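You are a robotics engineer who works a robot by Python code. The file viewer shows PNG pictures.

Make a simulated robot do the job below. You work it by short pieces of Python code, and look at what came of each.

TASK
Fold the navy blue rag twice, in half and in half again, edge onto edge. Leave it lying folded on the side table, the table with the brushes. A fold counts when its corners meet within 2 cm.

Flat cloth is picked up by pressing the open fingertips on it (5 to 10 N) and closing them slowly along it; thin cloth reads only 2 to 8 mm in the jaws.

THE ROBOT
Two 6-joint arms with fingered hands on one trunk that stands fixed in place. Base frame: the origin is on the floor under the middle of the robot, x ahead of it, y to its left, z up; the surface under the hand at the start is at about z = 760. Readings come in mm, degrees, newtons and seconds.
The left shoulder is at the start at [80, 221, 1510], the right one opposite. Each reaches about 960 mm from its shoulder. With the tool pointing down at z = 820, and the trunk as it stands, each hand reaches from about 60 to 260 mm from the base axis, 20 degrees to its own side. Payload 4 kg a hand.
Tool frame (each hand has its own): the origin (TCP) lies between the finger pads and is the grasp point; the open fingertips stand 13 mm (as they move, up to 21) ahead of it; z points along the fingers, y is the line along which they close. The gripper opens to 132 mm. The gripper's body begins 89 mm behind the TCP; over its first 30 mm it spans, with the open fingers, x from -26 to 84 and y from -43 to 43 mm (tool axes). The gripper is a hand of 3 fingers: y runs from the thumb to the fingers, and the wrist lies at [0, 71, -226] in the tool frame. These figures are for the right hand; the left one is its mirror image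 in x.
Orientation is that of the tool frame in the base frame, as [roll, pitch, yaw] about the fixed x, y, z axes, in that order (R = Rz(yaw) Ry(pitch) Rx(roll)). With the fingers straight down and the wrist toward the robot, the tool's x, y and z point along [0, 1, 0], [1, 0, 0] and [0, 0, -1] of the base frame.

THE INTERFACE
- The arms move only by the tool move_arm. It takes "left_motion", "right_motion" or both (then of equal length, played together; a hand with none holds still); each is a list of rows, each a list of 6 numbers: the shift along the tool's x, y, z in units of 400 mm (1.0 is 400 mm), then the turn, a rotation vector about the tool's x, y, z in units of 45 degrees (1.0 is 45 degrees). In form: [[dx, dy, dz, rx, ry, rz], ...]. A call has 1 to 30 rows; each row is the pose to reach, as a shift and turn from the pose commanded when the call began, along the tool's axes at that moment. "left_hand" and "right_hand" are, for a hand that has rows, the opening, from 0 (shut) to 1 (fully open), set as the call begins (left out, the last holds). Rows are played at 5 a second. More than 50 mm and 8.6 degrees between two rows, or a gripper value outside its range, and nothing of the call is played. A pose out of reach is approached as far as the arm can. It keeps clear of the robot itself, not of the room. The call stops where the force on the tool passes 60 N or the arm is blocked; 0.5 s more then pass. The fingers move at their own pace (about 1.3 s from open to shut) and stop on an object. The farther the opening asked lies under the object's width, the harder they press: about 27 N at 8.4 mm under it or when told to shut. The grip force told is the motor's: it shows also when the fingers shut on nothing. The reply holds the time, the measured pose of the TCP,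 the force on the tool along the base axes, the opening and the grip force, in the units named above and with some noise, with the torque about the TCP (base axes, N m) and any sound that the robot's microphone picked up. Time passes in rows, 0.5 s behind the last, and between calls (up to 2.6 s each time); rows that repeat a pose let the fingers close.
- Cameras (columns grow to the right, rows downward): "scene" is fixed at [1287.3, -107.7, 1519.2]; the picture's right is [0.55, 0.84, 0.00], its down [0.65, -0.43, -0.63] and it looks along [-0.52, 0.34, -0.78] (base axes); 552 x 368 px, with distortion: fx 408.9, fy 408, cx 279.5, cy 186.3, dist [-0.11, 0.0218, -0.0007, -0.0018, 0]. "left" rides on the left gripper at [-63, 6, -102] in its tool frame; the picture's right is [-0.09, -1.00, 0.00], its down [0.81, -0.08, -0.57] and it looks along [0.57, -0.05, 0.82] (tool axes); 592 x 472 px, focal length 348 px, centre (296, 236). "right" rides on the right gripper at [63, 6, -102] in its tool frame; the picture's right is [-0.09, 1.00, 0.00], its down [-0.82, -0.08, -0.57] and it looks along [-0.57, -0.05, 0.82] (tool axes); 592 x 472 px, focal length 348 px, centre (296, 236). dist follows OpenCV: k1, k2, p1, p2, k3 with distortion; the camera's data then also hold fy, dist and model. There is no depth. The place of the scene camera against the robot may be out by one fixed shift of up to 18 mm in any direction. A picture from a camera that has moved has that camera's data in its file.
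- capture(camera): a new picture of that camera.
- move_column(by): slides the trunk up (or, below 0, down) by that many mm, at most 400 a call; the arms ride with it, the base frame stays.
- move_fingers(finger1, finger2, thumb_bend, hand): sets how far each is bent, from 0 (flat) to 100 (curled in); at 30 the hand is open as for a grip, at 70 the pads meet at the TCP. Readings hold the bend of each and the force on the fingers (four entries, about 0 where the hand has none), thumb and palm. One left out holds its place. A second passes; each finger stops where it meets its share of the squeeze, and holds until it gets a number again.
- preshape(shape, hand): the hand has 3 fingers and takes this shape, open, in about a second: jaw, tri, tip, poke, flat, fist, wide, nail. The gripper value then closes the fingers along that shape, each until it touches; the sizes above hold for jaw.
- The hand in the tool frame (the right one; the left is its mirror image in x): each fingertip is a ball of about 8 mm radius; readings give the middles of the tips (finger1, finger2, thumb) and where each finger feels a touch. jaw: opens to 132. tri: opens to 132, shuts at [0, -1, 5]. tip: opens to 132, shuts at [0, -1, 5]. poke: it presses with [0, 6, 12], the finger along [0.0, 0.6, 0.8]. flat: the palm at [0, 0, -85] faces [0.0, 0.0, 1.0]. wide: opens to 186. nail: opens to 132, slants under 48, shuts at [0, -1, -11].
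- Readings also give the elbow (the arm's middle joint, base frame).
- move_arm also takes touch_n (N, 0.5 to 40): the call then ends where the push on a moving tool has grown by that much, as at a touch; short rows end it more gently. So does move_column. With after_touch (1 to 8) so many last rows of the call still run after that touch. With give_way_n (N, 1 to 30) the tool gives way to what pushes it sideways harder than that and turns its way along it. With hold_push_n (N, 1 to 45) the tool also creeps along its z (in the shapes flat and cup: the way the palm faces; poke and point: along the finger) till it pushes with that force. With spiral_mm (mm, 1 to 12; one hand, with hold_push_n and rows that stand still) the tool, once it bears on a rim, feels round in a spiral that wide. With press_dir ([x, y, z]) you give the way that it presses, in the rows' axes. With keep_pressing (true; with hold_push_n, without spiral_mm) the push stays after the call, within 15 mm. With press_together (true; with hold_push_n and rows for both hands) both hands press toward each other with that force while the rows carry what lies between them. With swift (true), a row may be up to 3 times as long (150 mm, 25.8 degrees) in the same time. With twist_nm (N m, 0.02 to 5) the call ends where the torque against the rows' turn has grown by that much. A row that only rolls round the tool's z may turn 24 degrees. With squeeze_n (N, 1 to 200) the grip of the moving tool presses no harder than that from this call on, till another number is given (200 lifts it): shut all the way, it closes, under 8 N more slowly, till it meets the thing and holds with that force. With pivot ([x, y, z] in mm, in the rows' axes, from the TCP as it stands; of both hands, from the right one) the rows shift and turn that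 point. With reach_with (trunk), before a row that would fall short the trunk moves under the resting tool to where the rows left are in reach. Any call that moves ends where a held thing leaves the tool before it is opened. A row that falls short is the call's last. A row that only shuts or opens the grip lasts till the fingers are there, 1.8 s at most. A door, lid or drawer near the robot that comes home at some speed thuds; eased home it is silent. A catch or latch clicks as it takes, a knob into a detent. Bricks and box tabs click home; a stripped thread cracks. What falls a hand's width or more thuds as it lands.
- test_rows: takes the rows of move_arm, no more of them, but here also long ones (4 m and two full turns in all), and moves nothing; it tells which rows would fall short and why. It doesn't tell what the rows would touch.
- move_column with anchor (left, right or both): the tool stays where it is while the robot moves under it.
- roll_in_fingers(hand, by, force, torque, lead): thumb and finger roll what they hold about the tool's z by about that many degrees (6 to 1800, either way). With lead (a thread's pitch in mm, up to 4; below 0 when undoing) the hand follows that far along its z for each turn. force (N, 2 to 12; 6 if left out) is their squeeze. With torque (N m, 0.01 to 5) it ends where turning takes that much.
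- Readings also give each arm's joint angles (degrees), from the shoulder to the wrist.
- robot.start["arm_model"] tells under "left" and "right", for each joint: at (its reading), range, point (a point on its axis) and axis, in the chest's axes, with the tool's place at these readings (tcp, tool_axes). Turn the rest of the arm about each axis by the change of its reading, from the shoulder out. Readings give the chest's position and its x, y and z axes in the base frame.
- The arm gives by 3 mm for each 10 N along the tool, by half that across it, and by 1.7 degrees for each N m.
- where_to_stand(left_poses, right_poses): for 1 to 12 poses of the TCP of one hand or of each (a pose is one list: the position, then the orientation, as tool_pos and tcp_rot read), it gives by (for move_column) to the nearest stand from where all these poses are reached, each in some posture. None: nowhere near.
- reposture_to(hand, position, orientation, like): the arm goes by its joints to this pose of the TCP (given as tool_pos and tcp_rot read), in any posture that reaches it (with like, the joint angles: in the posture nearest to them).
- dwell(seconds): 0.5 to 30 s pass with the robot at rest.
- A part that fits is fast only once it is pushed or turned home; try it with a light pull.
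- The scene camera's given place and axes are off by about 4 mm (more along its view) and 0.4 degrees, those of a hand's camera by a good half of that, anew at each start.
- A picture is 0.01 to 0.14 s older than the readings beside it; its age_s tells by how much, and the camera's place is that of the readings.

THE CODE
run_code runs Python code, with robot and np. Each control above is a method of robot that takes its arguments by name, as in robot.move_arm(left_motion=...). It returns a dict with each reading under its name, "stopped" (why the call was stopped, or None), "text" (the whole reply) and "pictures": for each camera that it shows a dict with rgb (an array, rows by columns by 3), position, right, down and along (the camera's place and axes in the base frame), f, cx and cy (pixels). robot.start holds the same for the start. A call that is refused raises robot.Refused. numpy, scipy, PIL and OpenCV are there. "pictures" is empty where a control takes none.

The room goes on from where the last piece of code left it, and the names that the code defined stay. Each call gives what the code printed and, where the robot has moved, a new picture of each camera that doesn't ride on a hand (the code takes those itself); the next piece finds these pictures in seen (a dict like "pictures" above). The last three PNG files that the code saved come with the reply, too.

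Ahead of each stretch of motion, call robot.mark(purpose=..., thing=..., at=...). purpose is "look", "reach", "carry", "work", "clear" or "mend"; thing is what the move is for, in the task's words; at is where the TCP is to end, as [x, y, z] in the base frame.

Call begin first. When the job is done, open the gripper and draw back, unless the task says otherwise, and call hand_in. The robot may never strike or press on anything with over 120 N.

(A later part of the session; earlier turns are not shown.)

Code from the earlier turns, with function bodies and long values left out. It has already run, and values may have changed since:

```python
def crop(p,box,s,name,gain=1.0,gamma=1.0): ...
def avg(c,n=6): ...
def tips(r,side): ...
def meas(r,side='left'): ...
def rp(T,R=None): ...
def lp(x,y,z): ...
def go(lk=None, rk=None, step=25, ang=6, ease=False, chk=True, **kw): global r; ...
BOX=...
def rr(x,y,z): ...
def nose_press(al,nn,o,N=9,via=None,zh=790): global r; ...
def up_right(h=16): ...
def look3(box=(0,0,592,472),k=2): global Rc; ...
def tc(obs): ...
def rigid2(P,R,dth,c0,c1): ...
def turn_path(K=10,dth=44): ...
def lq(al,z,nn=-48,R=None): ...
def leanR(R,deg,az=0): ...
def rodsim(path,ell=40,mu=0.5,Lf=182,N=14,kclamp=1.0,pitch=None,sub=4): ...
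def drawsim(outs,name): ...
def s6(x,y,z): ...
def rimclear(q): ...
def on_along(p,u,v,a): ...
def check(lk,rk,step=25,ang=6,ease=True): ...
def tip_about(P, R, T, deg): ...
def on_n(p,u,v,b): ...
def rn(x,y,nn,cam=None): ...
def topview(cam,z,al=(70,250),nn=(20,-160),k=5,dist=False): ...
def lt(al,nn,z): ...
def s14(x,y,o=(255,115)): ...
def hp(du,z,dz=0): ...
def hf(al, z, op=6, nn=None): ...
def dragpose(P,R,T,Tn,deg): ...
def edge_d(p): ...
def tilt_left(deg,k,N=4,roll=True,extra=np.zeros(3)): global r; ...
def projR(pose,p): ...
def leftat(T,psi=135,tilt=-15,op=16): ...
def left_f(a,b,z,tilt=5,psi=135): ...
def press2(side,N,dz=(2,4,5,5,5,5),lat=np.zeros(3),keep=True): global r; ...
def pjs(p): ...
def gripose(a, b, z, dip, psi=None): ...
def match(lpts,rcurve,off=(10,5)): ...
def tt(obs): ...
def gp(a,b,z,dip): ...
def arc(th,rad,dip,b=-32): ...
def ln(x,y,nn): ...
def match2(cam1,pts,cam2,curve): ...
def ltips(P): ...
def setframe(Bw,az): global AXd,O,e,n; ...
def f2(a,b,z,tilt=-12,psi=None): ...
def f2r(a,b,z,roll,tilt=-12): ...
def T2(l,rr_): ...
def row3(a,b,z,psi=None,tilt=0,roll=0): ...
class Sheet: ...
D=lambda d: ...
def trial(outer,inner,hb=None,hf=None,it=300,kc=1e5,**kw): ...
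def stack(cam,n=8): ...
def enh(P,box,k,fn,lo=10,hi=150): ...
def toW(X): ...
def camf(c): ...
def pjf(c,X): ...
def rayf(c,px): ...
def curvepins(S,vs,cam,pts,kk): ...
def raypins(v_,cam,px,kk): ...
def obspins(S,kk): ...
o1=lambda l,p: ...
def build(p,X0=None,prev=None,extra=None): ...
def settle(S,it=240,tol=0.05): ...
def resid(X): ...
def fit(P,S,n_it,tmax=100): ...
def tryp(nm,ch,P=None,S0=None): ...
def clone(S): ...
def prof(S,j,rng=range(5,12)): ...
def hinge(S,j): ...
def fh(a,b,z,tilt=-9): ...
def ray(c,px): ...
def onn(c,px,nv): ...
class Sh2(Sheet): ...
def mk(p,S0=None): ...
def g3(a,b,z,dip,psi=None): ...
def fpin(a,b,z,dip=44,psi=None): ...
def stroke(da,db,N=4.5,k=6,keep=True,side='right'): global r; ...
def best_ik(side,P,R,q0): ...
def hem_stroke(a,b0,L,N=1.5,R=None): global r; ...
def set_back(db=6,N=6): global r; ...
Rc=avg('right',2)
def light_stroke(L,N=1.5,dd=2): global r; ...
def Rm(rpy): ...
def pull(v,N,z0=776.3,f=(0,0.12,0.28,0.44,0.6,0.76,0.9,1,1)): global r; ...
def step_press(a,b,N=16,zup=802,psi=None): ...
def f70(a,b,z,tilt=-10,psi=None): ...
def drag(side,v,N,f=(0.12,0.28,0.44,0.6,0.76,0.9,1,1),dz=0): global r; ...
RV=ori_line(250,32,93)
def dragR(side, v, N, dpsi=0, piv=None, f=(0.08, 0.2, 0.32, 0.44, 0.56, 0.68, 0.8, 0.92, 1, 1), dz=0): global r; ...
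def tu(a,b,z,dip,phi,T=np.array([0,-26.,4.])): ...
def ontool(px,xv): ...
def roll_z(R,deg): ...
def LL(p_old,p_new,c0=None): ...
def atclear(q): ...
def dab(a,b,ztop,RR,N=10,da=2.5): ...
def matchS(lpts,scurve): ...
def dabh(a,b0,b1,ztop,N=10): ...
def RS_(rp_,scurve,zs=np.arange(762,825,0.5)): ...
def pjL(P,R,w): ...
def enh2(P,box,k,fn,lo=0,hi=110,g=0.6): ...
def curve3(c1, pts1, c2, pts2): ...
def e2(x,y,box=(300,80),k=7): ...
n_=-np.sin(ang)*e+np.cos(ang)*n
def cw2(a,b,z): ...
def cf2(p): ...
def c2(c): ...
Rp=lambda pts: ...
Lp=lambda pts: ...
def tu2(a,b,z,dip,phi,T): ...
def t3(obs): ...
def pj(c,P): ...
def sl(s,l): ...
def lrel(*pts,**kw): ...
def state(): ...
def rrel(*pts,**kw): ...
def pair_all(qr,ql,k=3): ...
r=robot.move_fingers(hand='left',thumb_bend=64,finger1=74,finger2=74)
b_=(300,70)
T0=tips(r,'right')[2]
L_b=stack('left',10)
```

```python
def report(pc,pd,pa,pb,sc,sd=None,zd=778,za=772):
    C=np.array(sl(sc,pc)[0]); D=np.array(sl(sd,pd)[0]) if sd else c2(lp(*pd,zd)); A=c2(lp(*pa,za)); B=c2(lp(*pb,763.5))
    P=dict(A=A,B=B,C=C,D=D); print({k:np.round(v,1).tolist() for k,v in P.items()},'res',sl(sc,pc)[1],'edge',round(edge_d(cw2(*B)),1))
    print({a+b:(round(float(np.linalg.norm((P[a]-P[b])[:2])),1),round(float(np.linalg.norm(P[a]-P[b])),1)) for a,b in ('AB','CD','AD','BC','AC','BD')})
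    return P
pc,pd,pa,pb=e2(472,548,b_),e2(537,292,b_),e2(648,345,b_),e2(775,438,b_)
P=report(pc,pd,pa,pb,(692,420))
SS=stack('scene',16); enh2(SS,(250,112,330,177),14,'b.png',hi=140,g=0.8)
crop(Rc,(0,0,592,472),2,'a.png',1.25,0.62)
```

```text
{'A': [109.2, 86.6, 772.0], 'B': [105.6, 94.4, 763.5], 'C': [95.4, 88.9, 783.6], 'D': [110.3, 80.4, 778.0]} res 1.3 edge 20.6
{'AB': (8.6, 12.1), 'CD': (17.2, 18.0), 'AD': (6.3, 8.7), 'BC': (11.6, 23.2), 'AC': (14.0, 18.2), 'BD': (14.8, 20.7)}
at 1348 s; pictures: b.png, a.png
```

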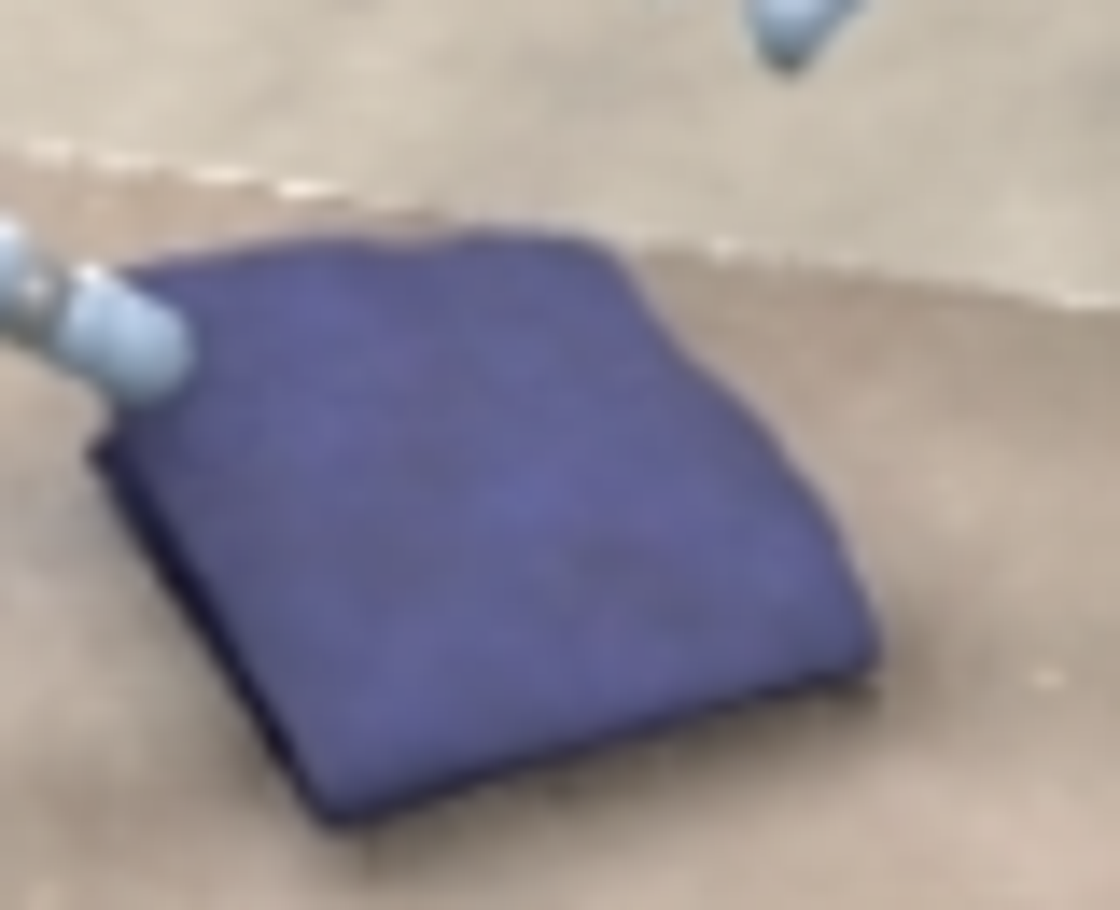

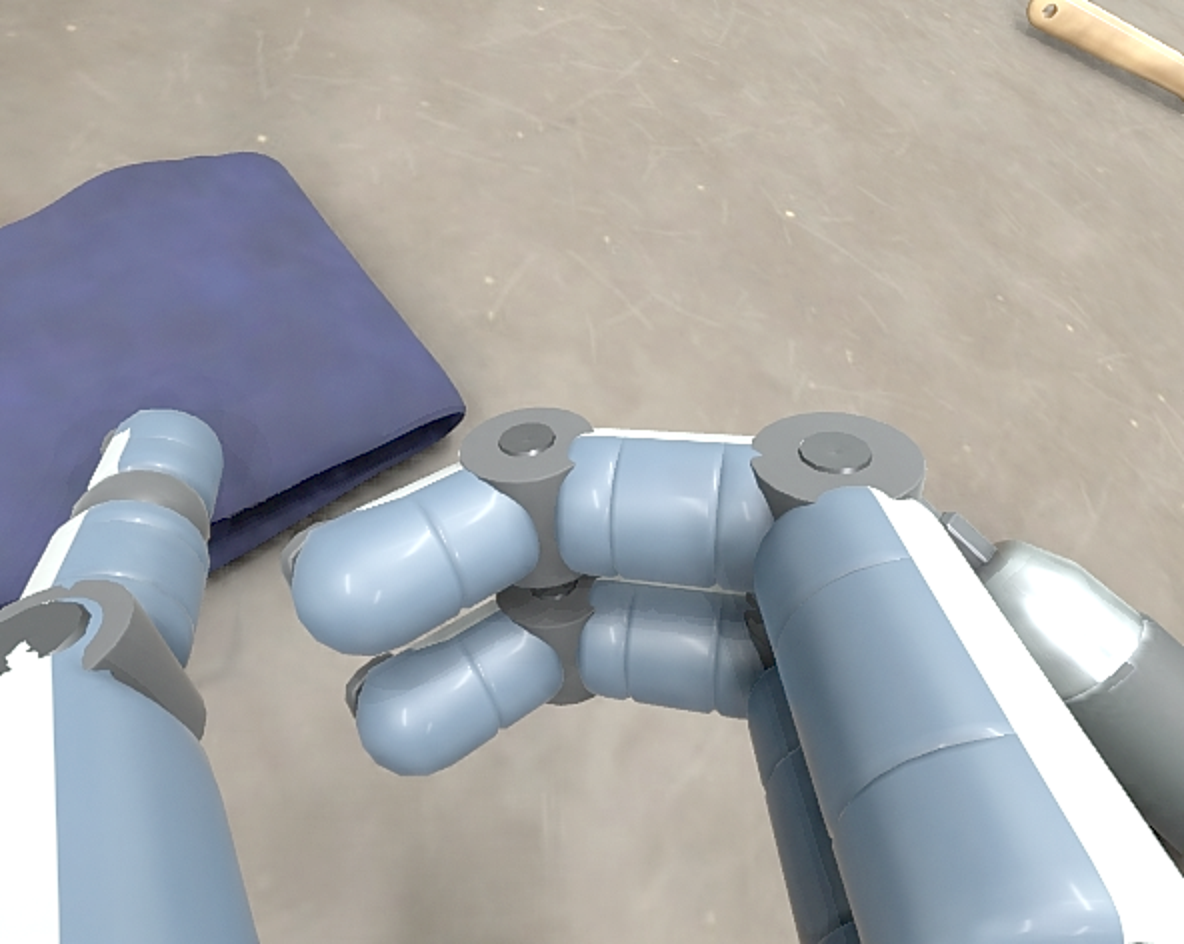

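```python
look3()
```

```text
at 1348 s; pictures: b.png, c.png, a.png
```

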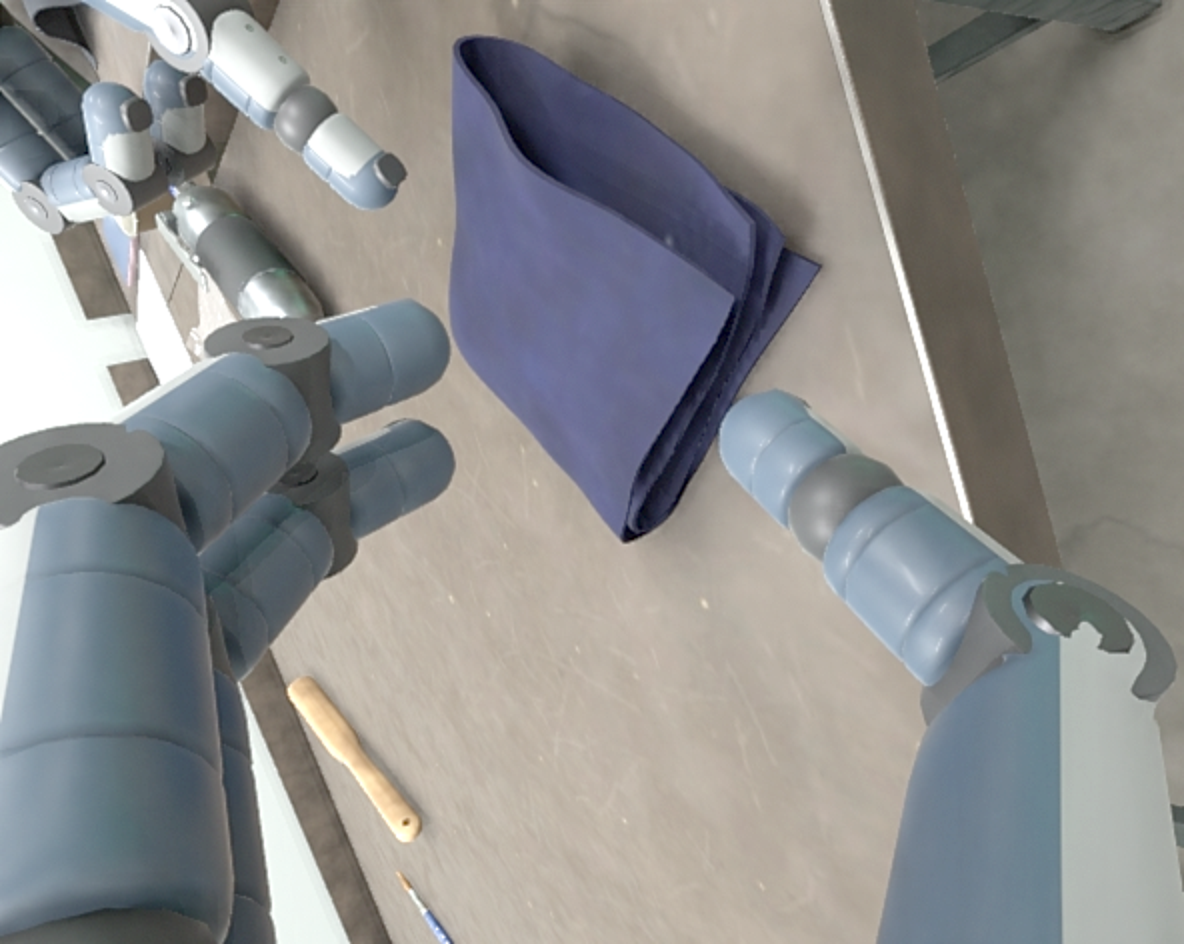

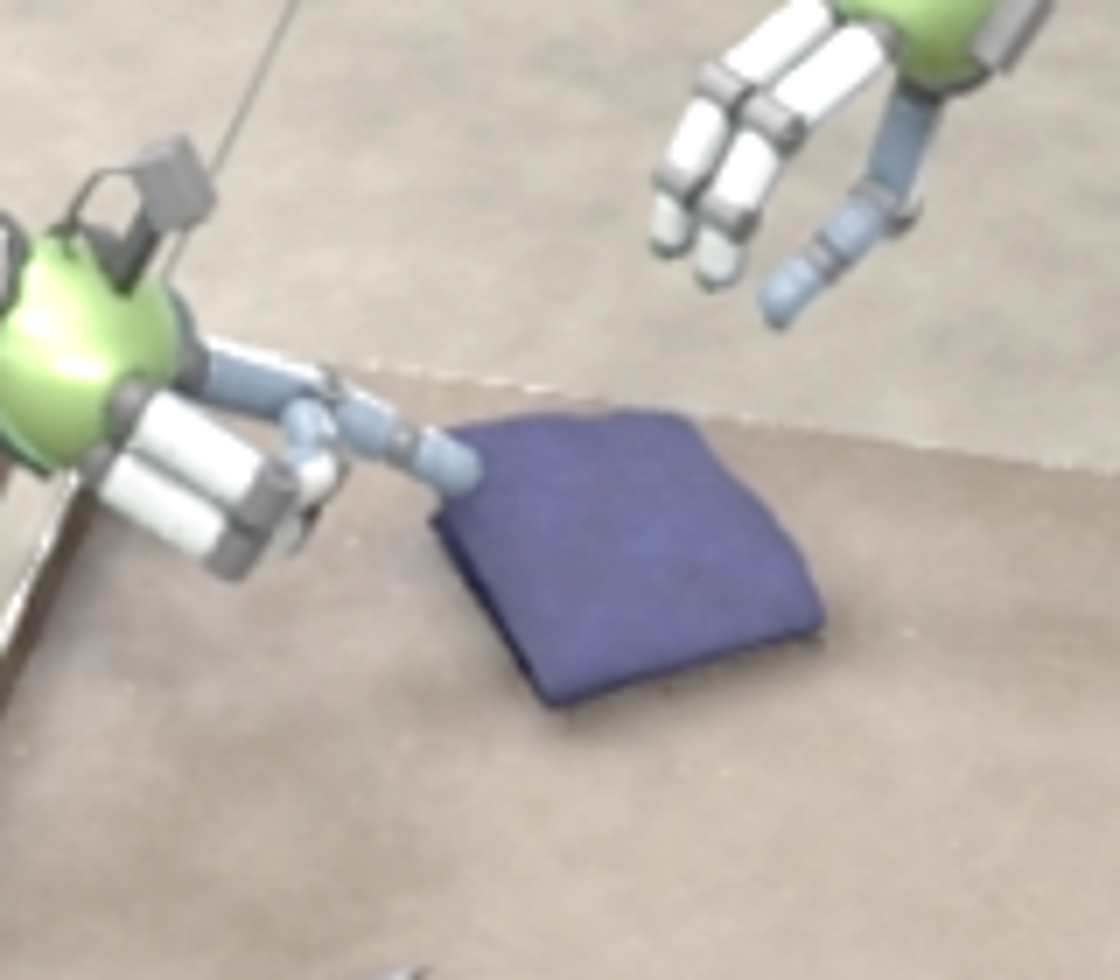

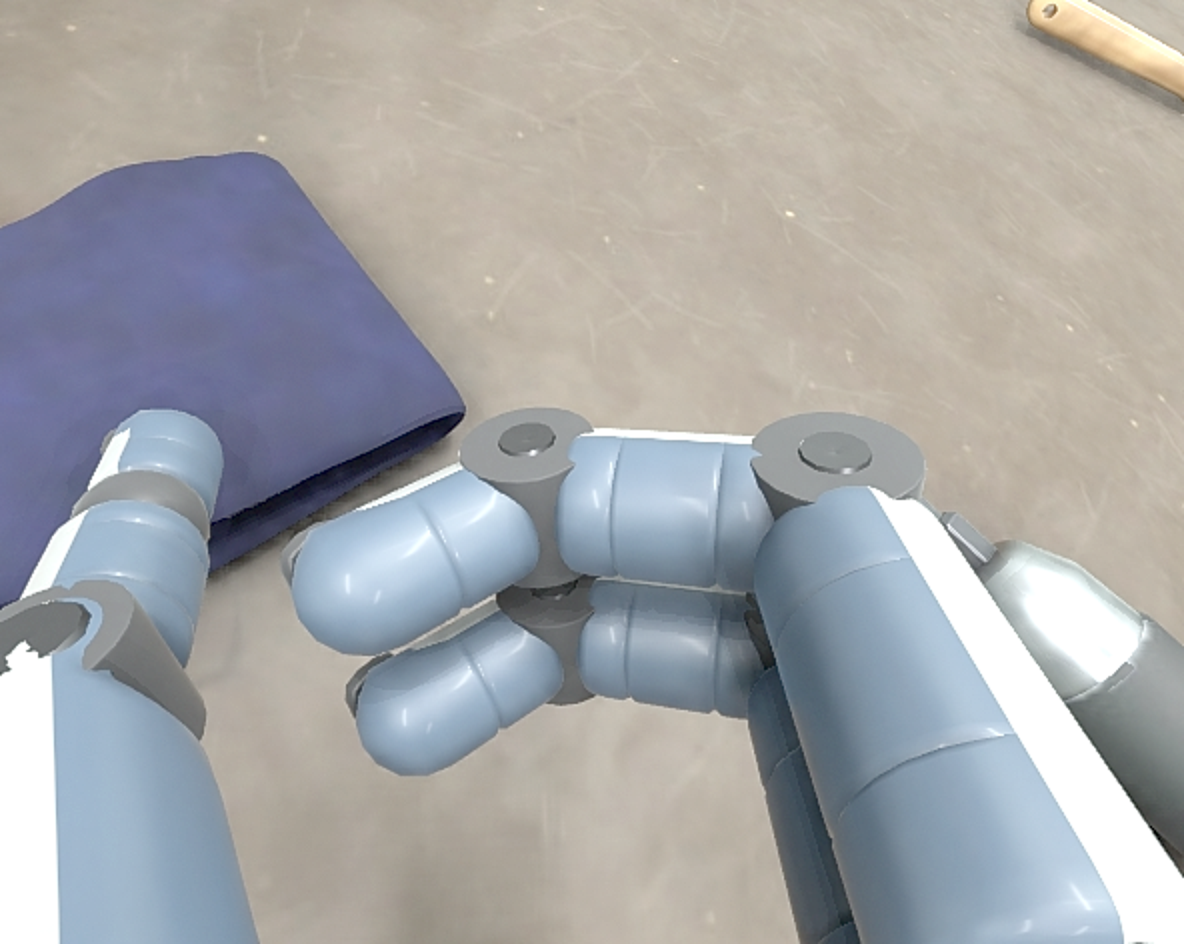

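```python
robot.mark(purpose='work',thing='navy blue rag',at=[float(x) for x in (meas(r,'right')[0]+cw2(71,-13,776)-tips(r,'right')[2])])
rrel((70.5,-12,806),(70.5,-12.5,796),(71,-13,784),step=5)
press2('right',12)
print(cf2(tips(r,'right')[2]))
look3()
```

```text
t 1350.1 None L [[114.7, -44.6, 866.6], [94.1, -32.9, 867.2], [125.9, 0.6, 819.5]] [0.9, 0.4, -0.1] R thumb [63.3, -130.6, 784.0] [-0.1, 0.1, 0.3]
R2 [68.2, -11.6, 784.0]
t 1351.4 None L [[115.2, -45.1, 867.1], [94.6, -33.4, 867.7], [126.3, 0.1, 820.0]] [-0.2, 0.4, 0.2] R thumb [65.1, -130.8, 776.6] [-2.5, -2.6, 12.0]
[ 70.  -11.4 776.6]
at 1351 s; pictures: scene, b.png, c.png, a.png
```

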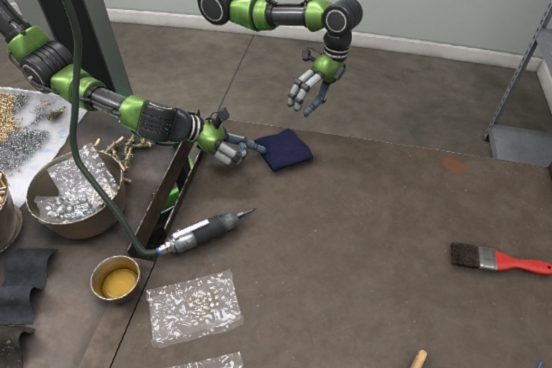

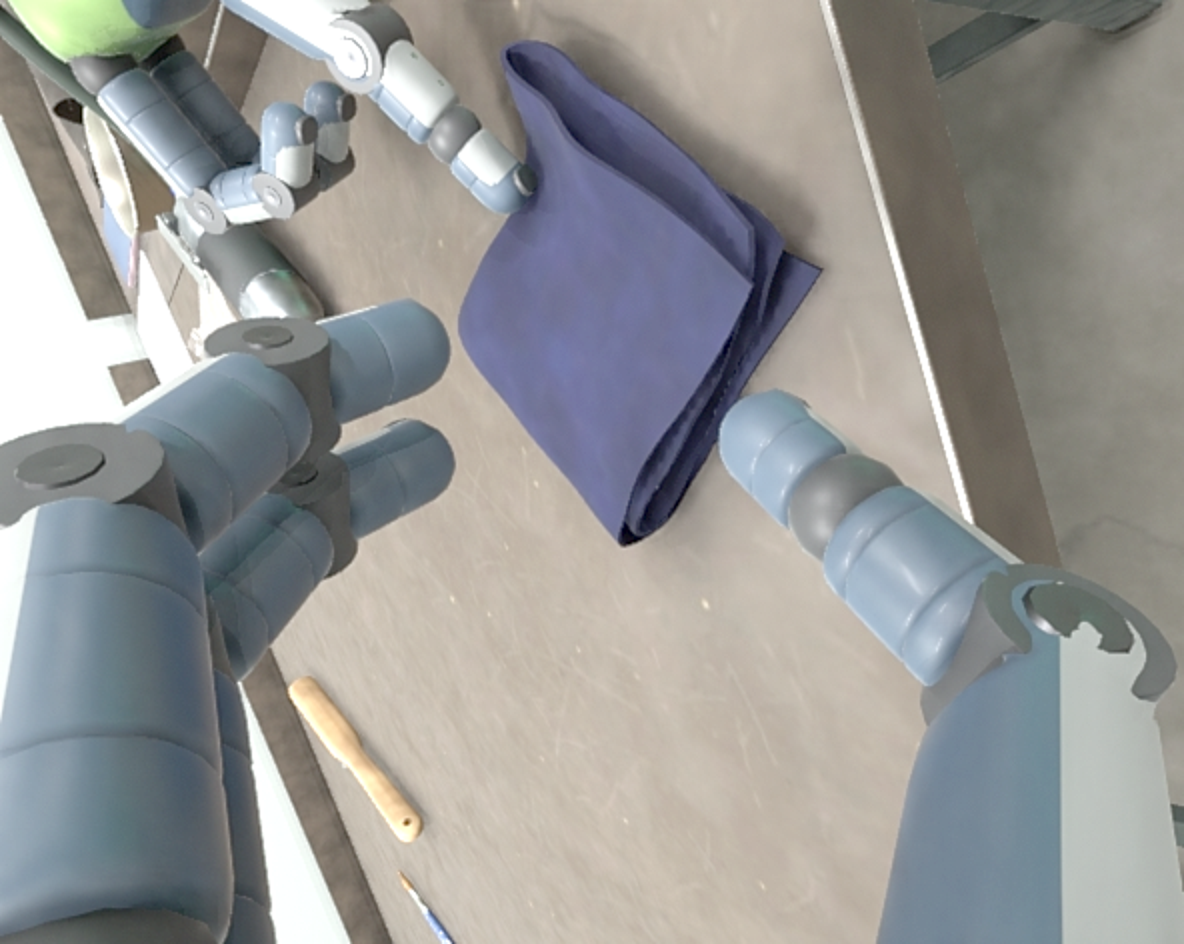

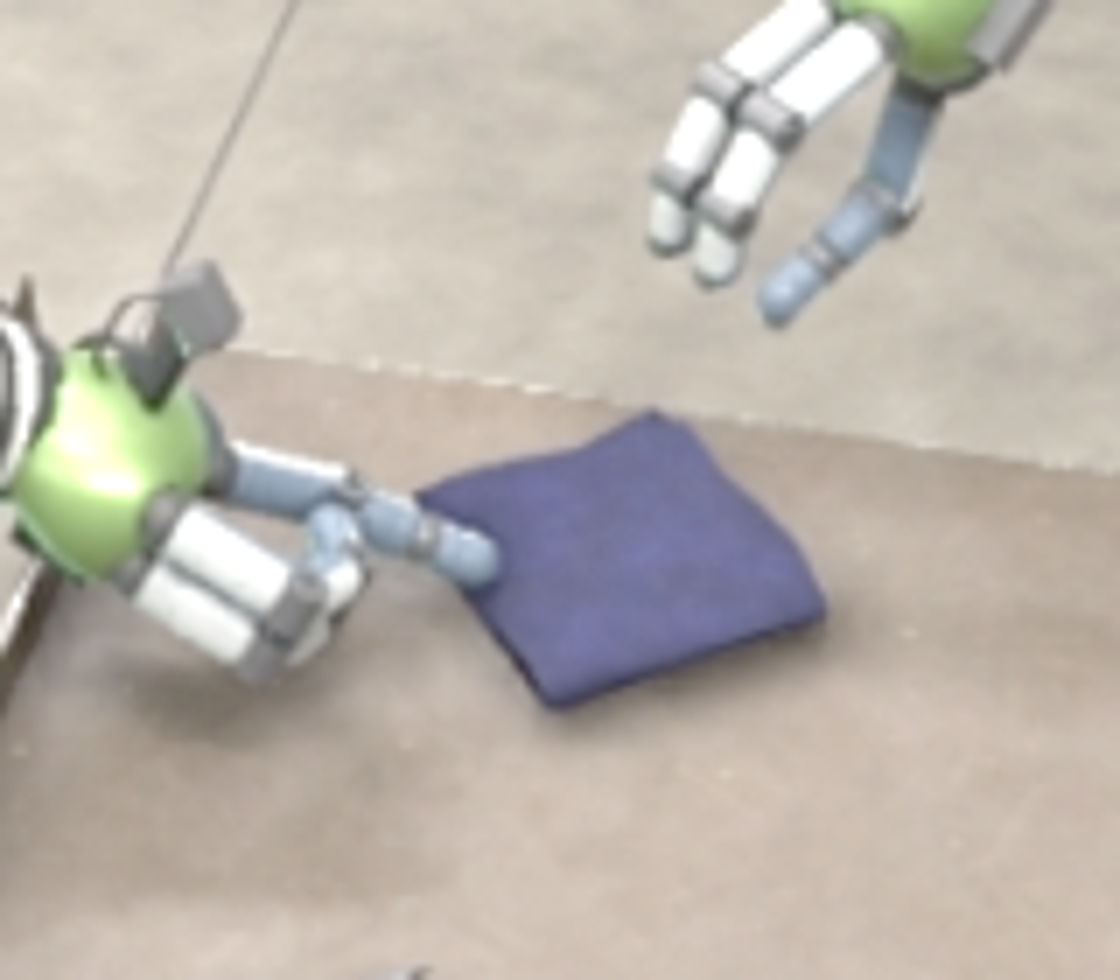

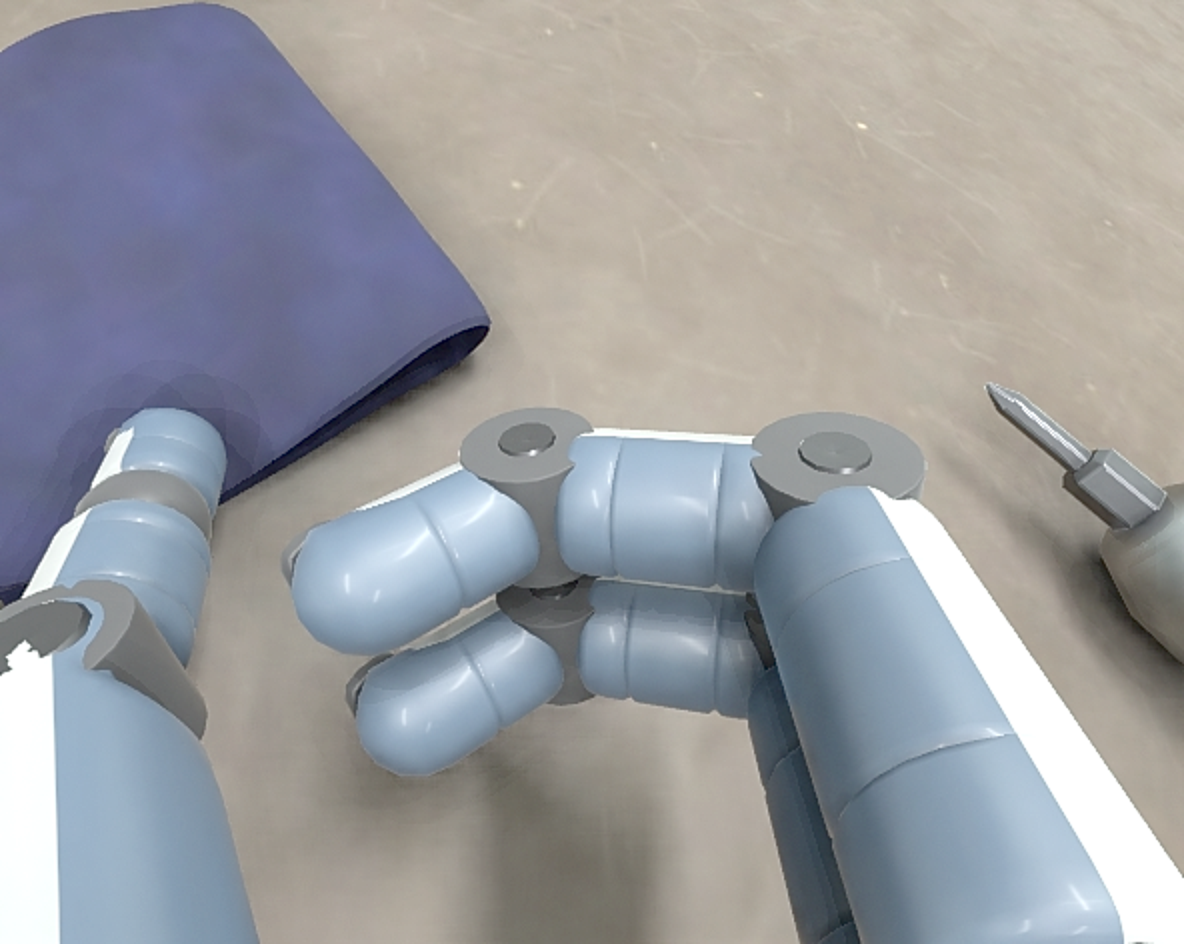

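```python
T=cf2(tips(r,'right')[2])
robot.mark(purpose='clear',thing='navy blue rag',at=[float(x) for x in (meas(r,'right')[0]+np.array([0,0,45.]))])
rrel((T[0],T[1],790),(T[0],T[1],802),(T[0]+3,T[1]-3,824),step=5)
look3()
L_b=stack('left',10); enh2(L_b,(300,70,440,210),7,'a.png',hi=130)
```

```text
t 1354.2 None L [[114.7, -44.6, 866.7], [94.1, -32.9, 867.3], [125.9, 0.6, 819.6]] [0.6, 0.2, -0.8] R thumb [68.7, -133.6, 814.3] [-0.4, -0.5, -0.4]
R2 [74.1, -13.5, 814.3]
at 1354 s; pictures: scene, b.png, c.png, a.png
```

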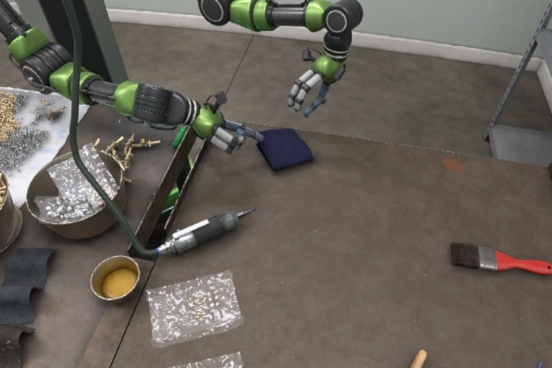

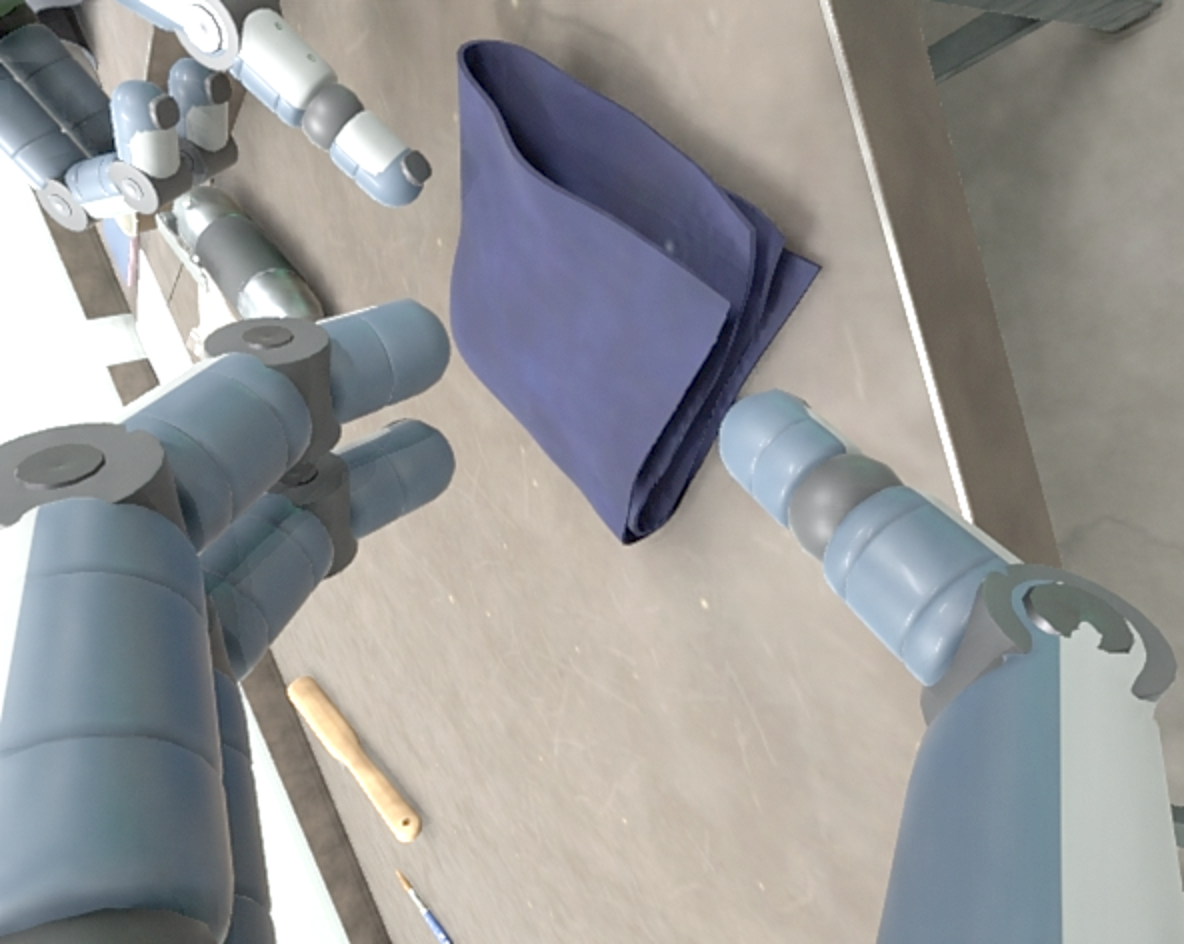

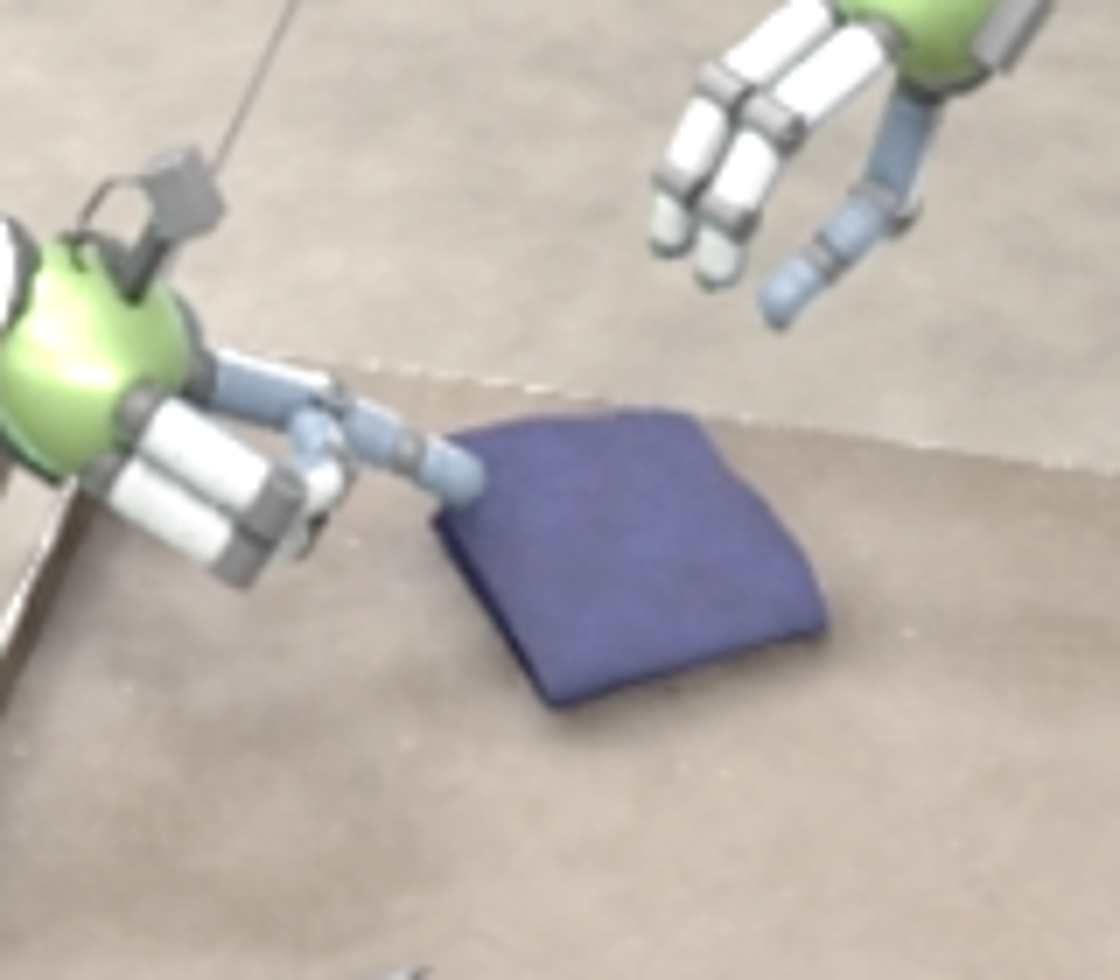

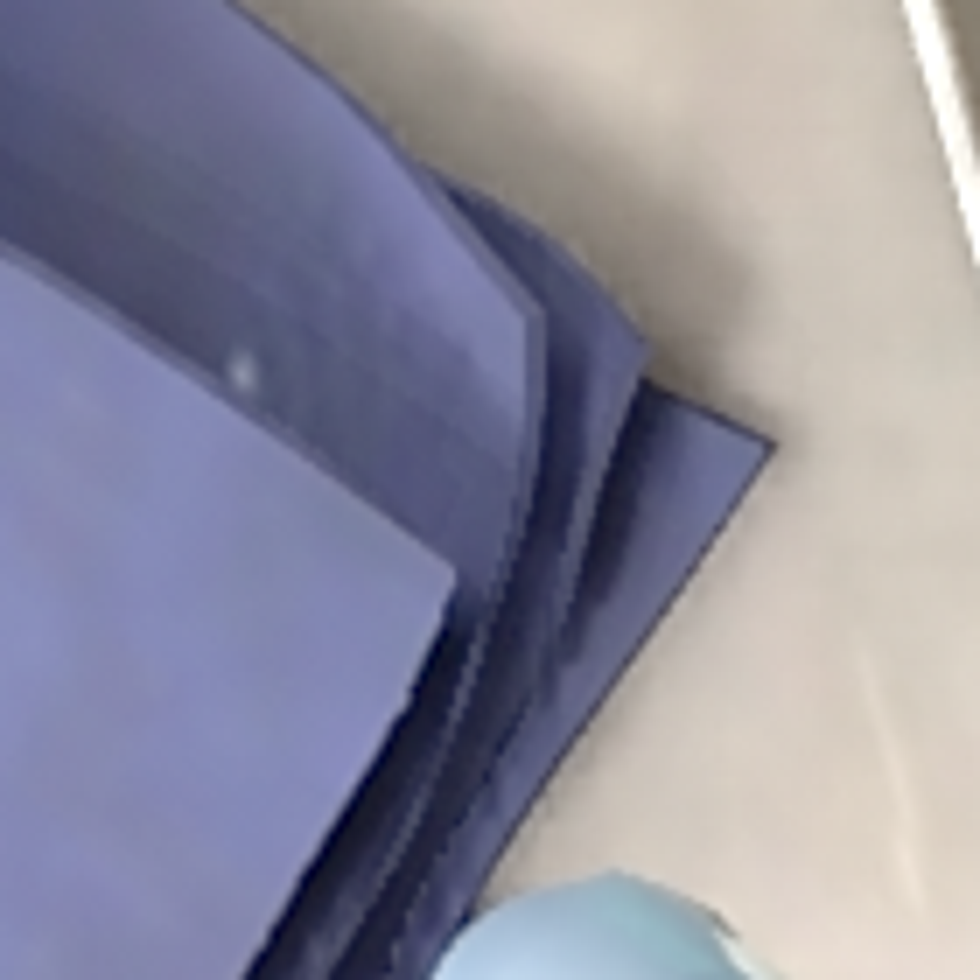

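```python
b_=(300,70)
pc,pd,pa,pb=e2(456,572,b_),e2(536,312,b_),e2(648,350,b_),e2(777,443,b_)
print(pc,pd,pa,pb, BOX)
S_b=stack('scene',16); enh2(S_b,(268,118,318,158),20,'c.png',hi=170,g=0.7)
for z in (778,781,784,787,790): print(z,c2(lp(*pc,z)))
```

```text
(730.2857142857142, 303.42857142857144) (753.1428571428571, 229.14285714285714) (785.1428571428571, 240.0) (822.0, 266.57142857142856) (195, 70, 355, 210)
778 [ 90.2  86.  778. ]
781 [ 92.1  87.7 781. ]
784 [ 93.9  89.3 784. ]
787 [ 95.7  90.8 787. ]
790 [ 97.5  92.4 790. ]
at 1354 s; pictures: c.png
```

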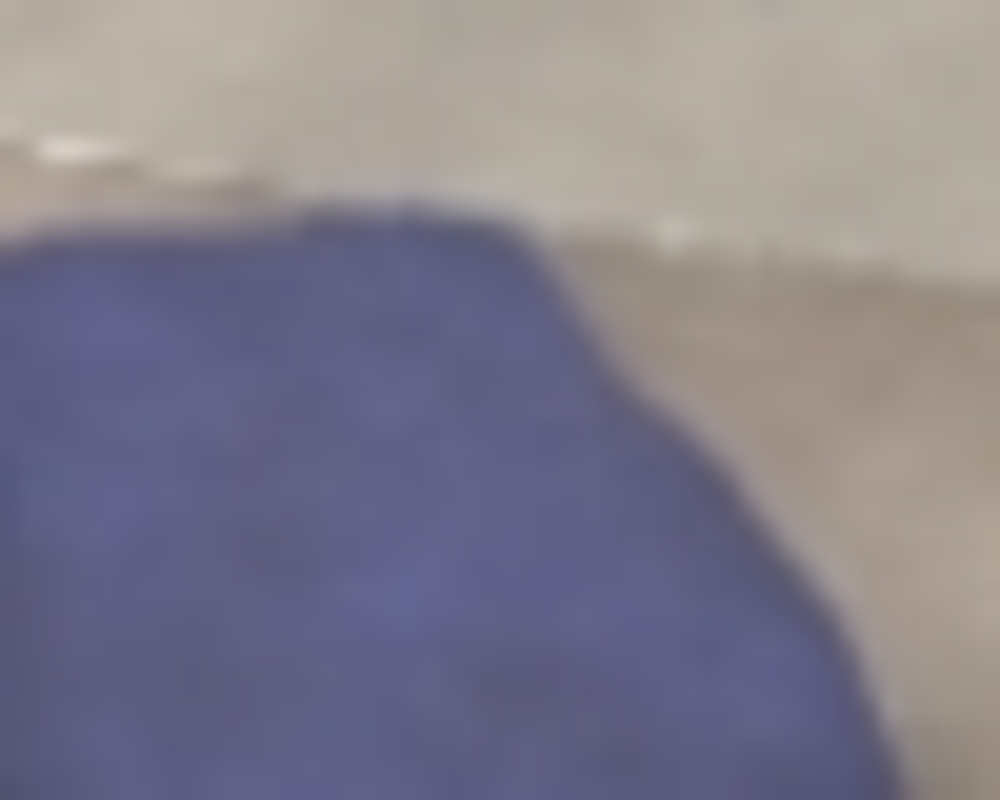

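```python
# scene crop (20x at 268,118) -> c.png(7x) coordinates
def s20(x,y,box=(268,118),k=20): return ((box[0]+x/k-BOX[0])*7,(box[1]+y/k-BOX[1])*7)
sc=s20(525,222); print(sc)
P_=report(pc,pd,pa,pb,sc)
```

```text
(694.75, 413.69999999999993)
{'A': [108.8, 88.3, 772.0], 'B': [105.3, 96.3, 763.5], 'C': [95.0, 90.7, 786.2], 'D': [109.0, 82.6, 778.0]} res 0.4 edge 19.7
{'AB': (8.7, 12.2), 'CD': (16.2, 18.1), 'AD': (5.7, 8.3), 'BC': (11.7, 25.5), 'AC': (14.0, 19.9), 'BD': (14.2, 20.3)}
at 1354 s; pictures: none, as the robot has not moved
```

```python
for s in ((682,420),(678,416),(686,424)): print(s, sl(s,(752,286)))
for z in (772,775,778,781,784): print(z,c2(lp(752,286,z)), c2(lp(*pd,z)), c2(lp(*pa,z)))
print(sl((652,408),(750,224)), sl((652,408),(783,238)))
enh2(L_b,(215,0,435,290),4,'b.png',hi=130)
```

```text
(682, 420) ([99.2, 89.3, 779.8], 1.0)
(678, 416) ([100.2, 89.1, 780.8], 1.8)
(686, 424) ([98.1, 89.6, 778.7], 0.1)
772 [ 94.4  86.1 772. ] [106.2  79.2 772. ] [108.8  88.3 772. ]
775 [ 96.   87.7 775. ] [107.5  80.8 775. ] [110.2  89.8 775. ]
778 [ 97.7  89.2 778. ] [109.   82.6 778. ] [111.7  91.3 778. ]
781 [ 99.3  90.7 781. ] [110.5  84.2 781. ] [113.   92.8 781. ]
784 [101.   92.2 784. ] [111.9  85.8 784. ] [114.4  94.2 784. ]
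([110.4, 81.6, 779.5], 0.4) ([112.3, 86.0, 775.3], 3.6)
at 1354 s; pictures: b.png
```

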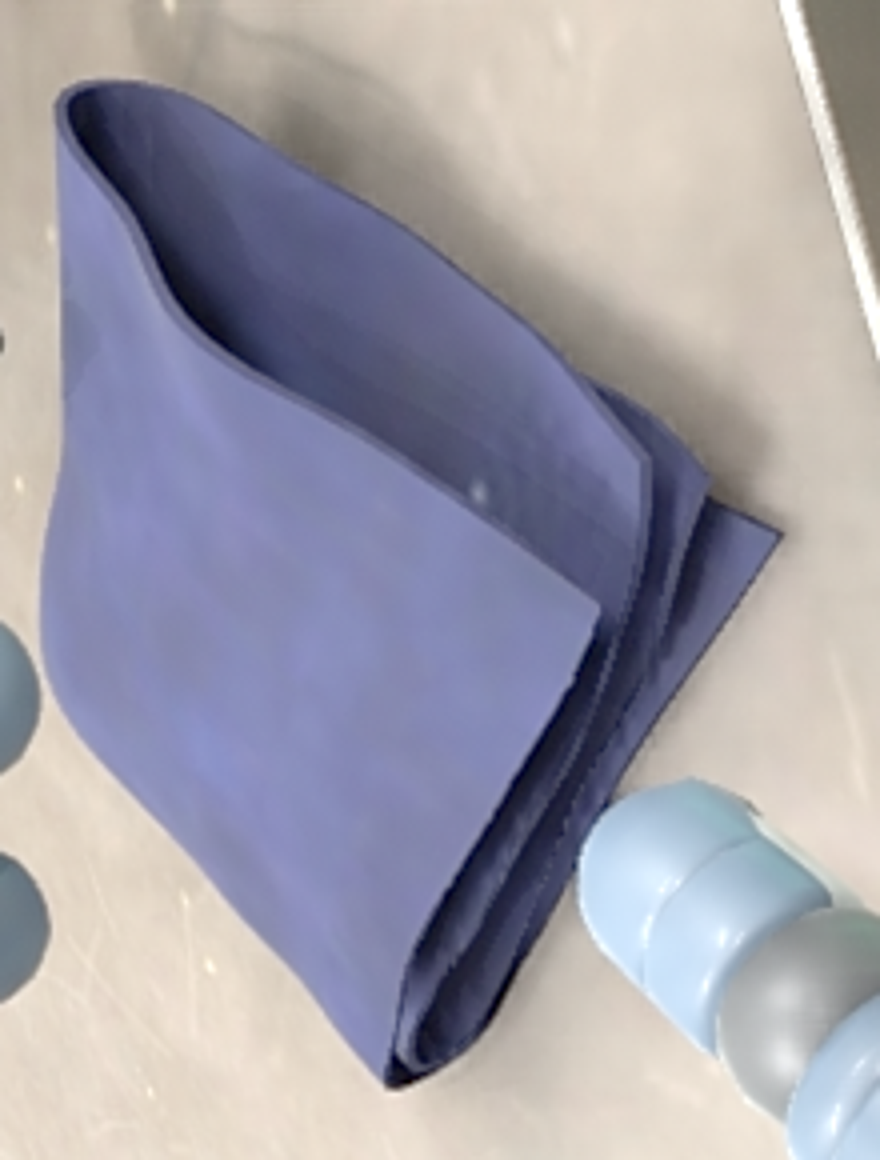

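```python
print('NR under press',sl((417,494),(504,50)))
for z in (786,790,794,798): print(z,c2(lp(461,48,z)))
Rc=avg('right',4); crop(Rc,(0,0,592,472),2,'a.png',1.25,0.62)
enh2(S_b,(245,118,305,178),16,'c.png',hi=170,g=0.7)
print(cf2(tips(r,'right')[2]), meas(r,'right')[1].round(2))
```

```text
NR under press ([106.1, -17.0, 779.8], 0.5)
786 [101.6 -30.  786. ]
790 [103.8 -24.3 790. ]
794 [106.1 -18.6 794. ]
798 [108.4 -13.  798. ]
[ 74.1 -13.5 814.3] [[ 0.12  0.64  0.76]
 [ 0.54 -0.69  0.49]
 [ 0.84  0.35 -0.42]]
at 1354 s; pictures: a.png, c.png
```

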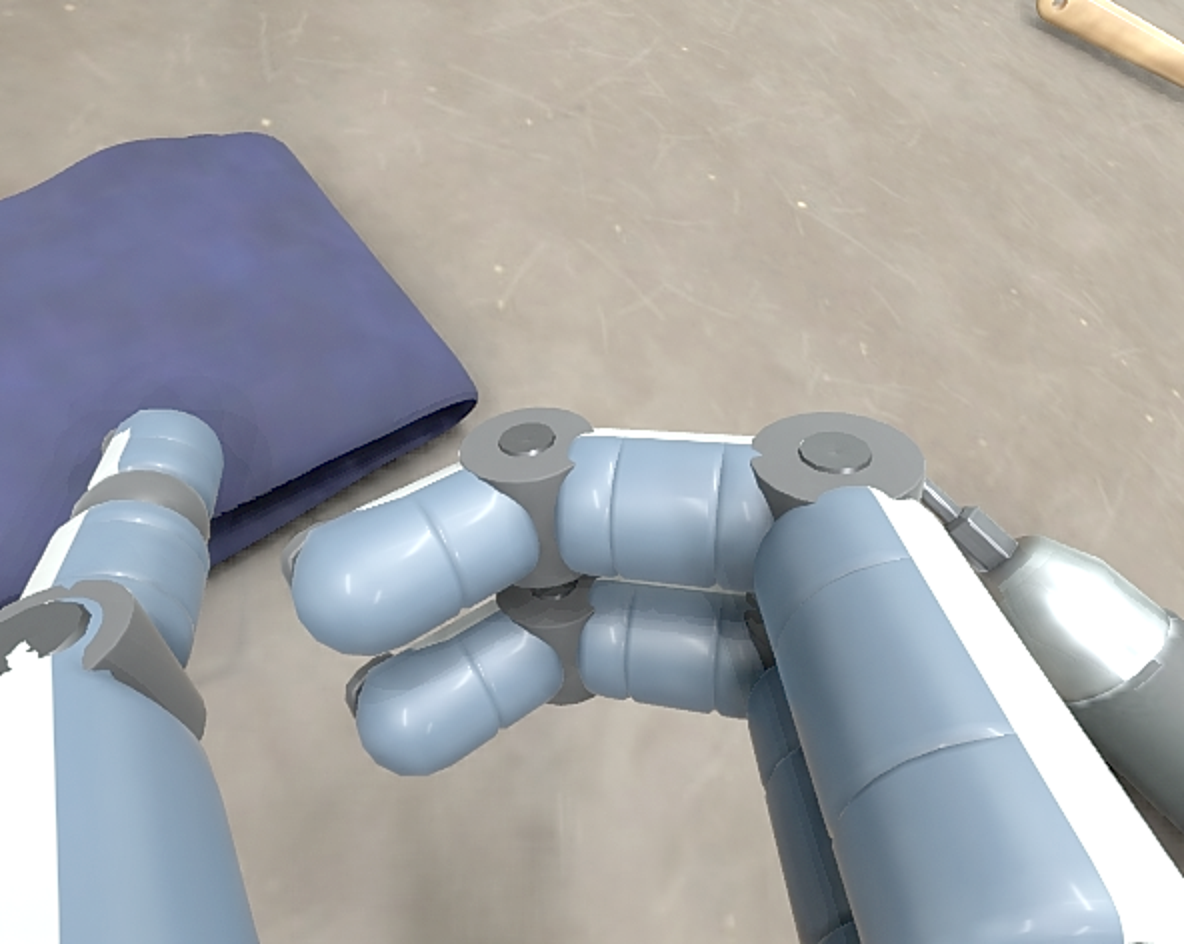

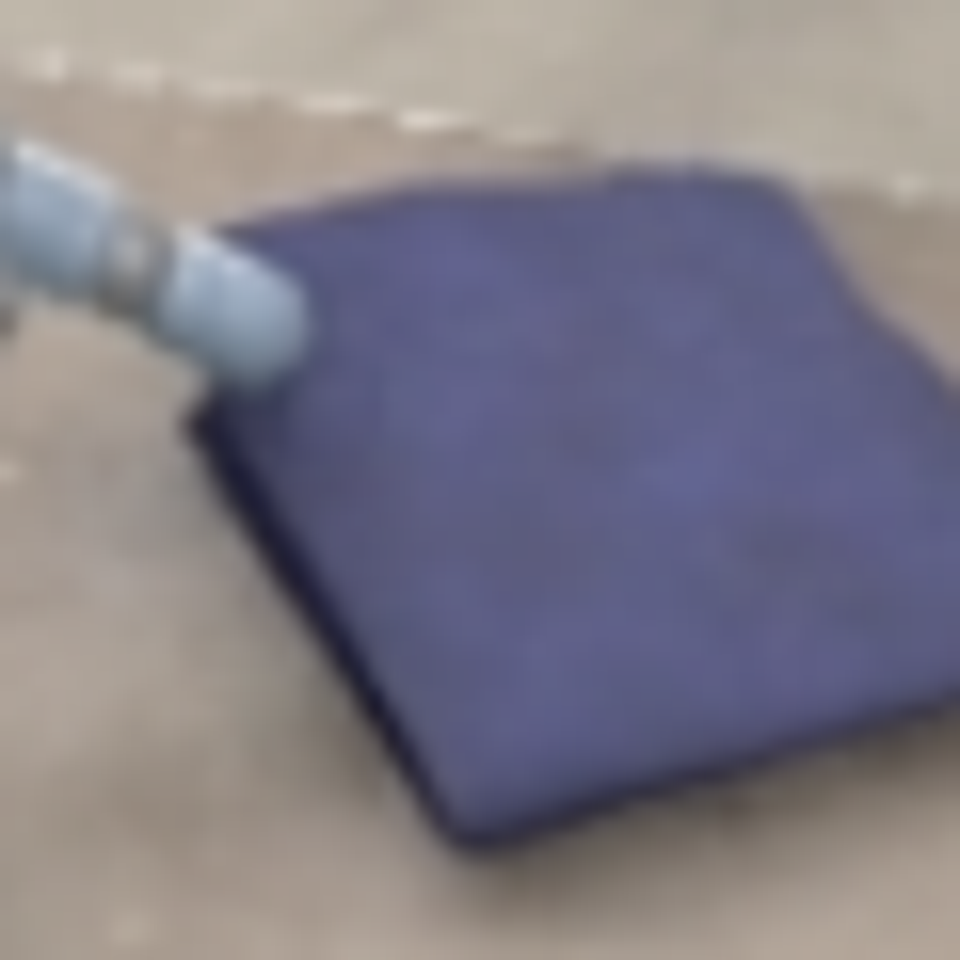

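```python
robot.mark(purpose='work',thing='navy blue rag',at=[float(x) for x in (meas(r,'right')[0]+cw2(101,-12,776)-tips(r,'right')[2])])
rrel((88,-12.5,817),(100,-11.5,815),(101,-11.5,804),(101,-12,795),(101,-12.5,785),step=6)
look3()
```

```text
t 1356.7 None L [[114.8, -44.6, 866.6], [94.2, -32.9, 867.2], [126.0, 0.6, 819.5]] [1.2, -0.3, 0.0] R thumb [93.8, -136.9, 784.0] [0.7, 0.6, -0.2]
R2 [99.4, -11.5, 784.0]
at 1357 s; pictures: scene, b.png, c.png, a.png
```

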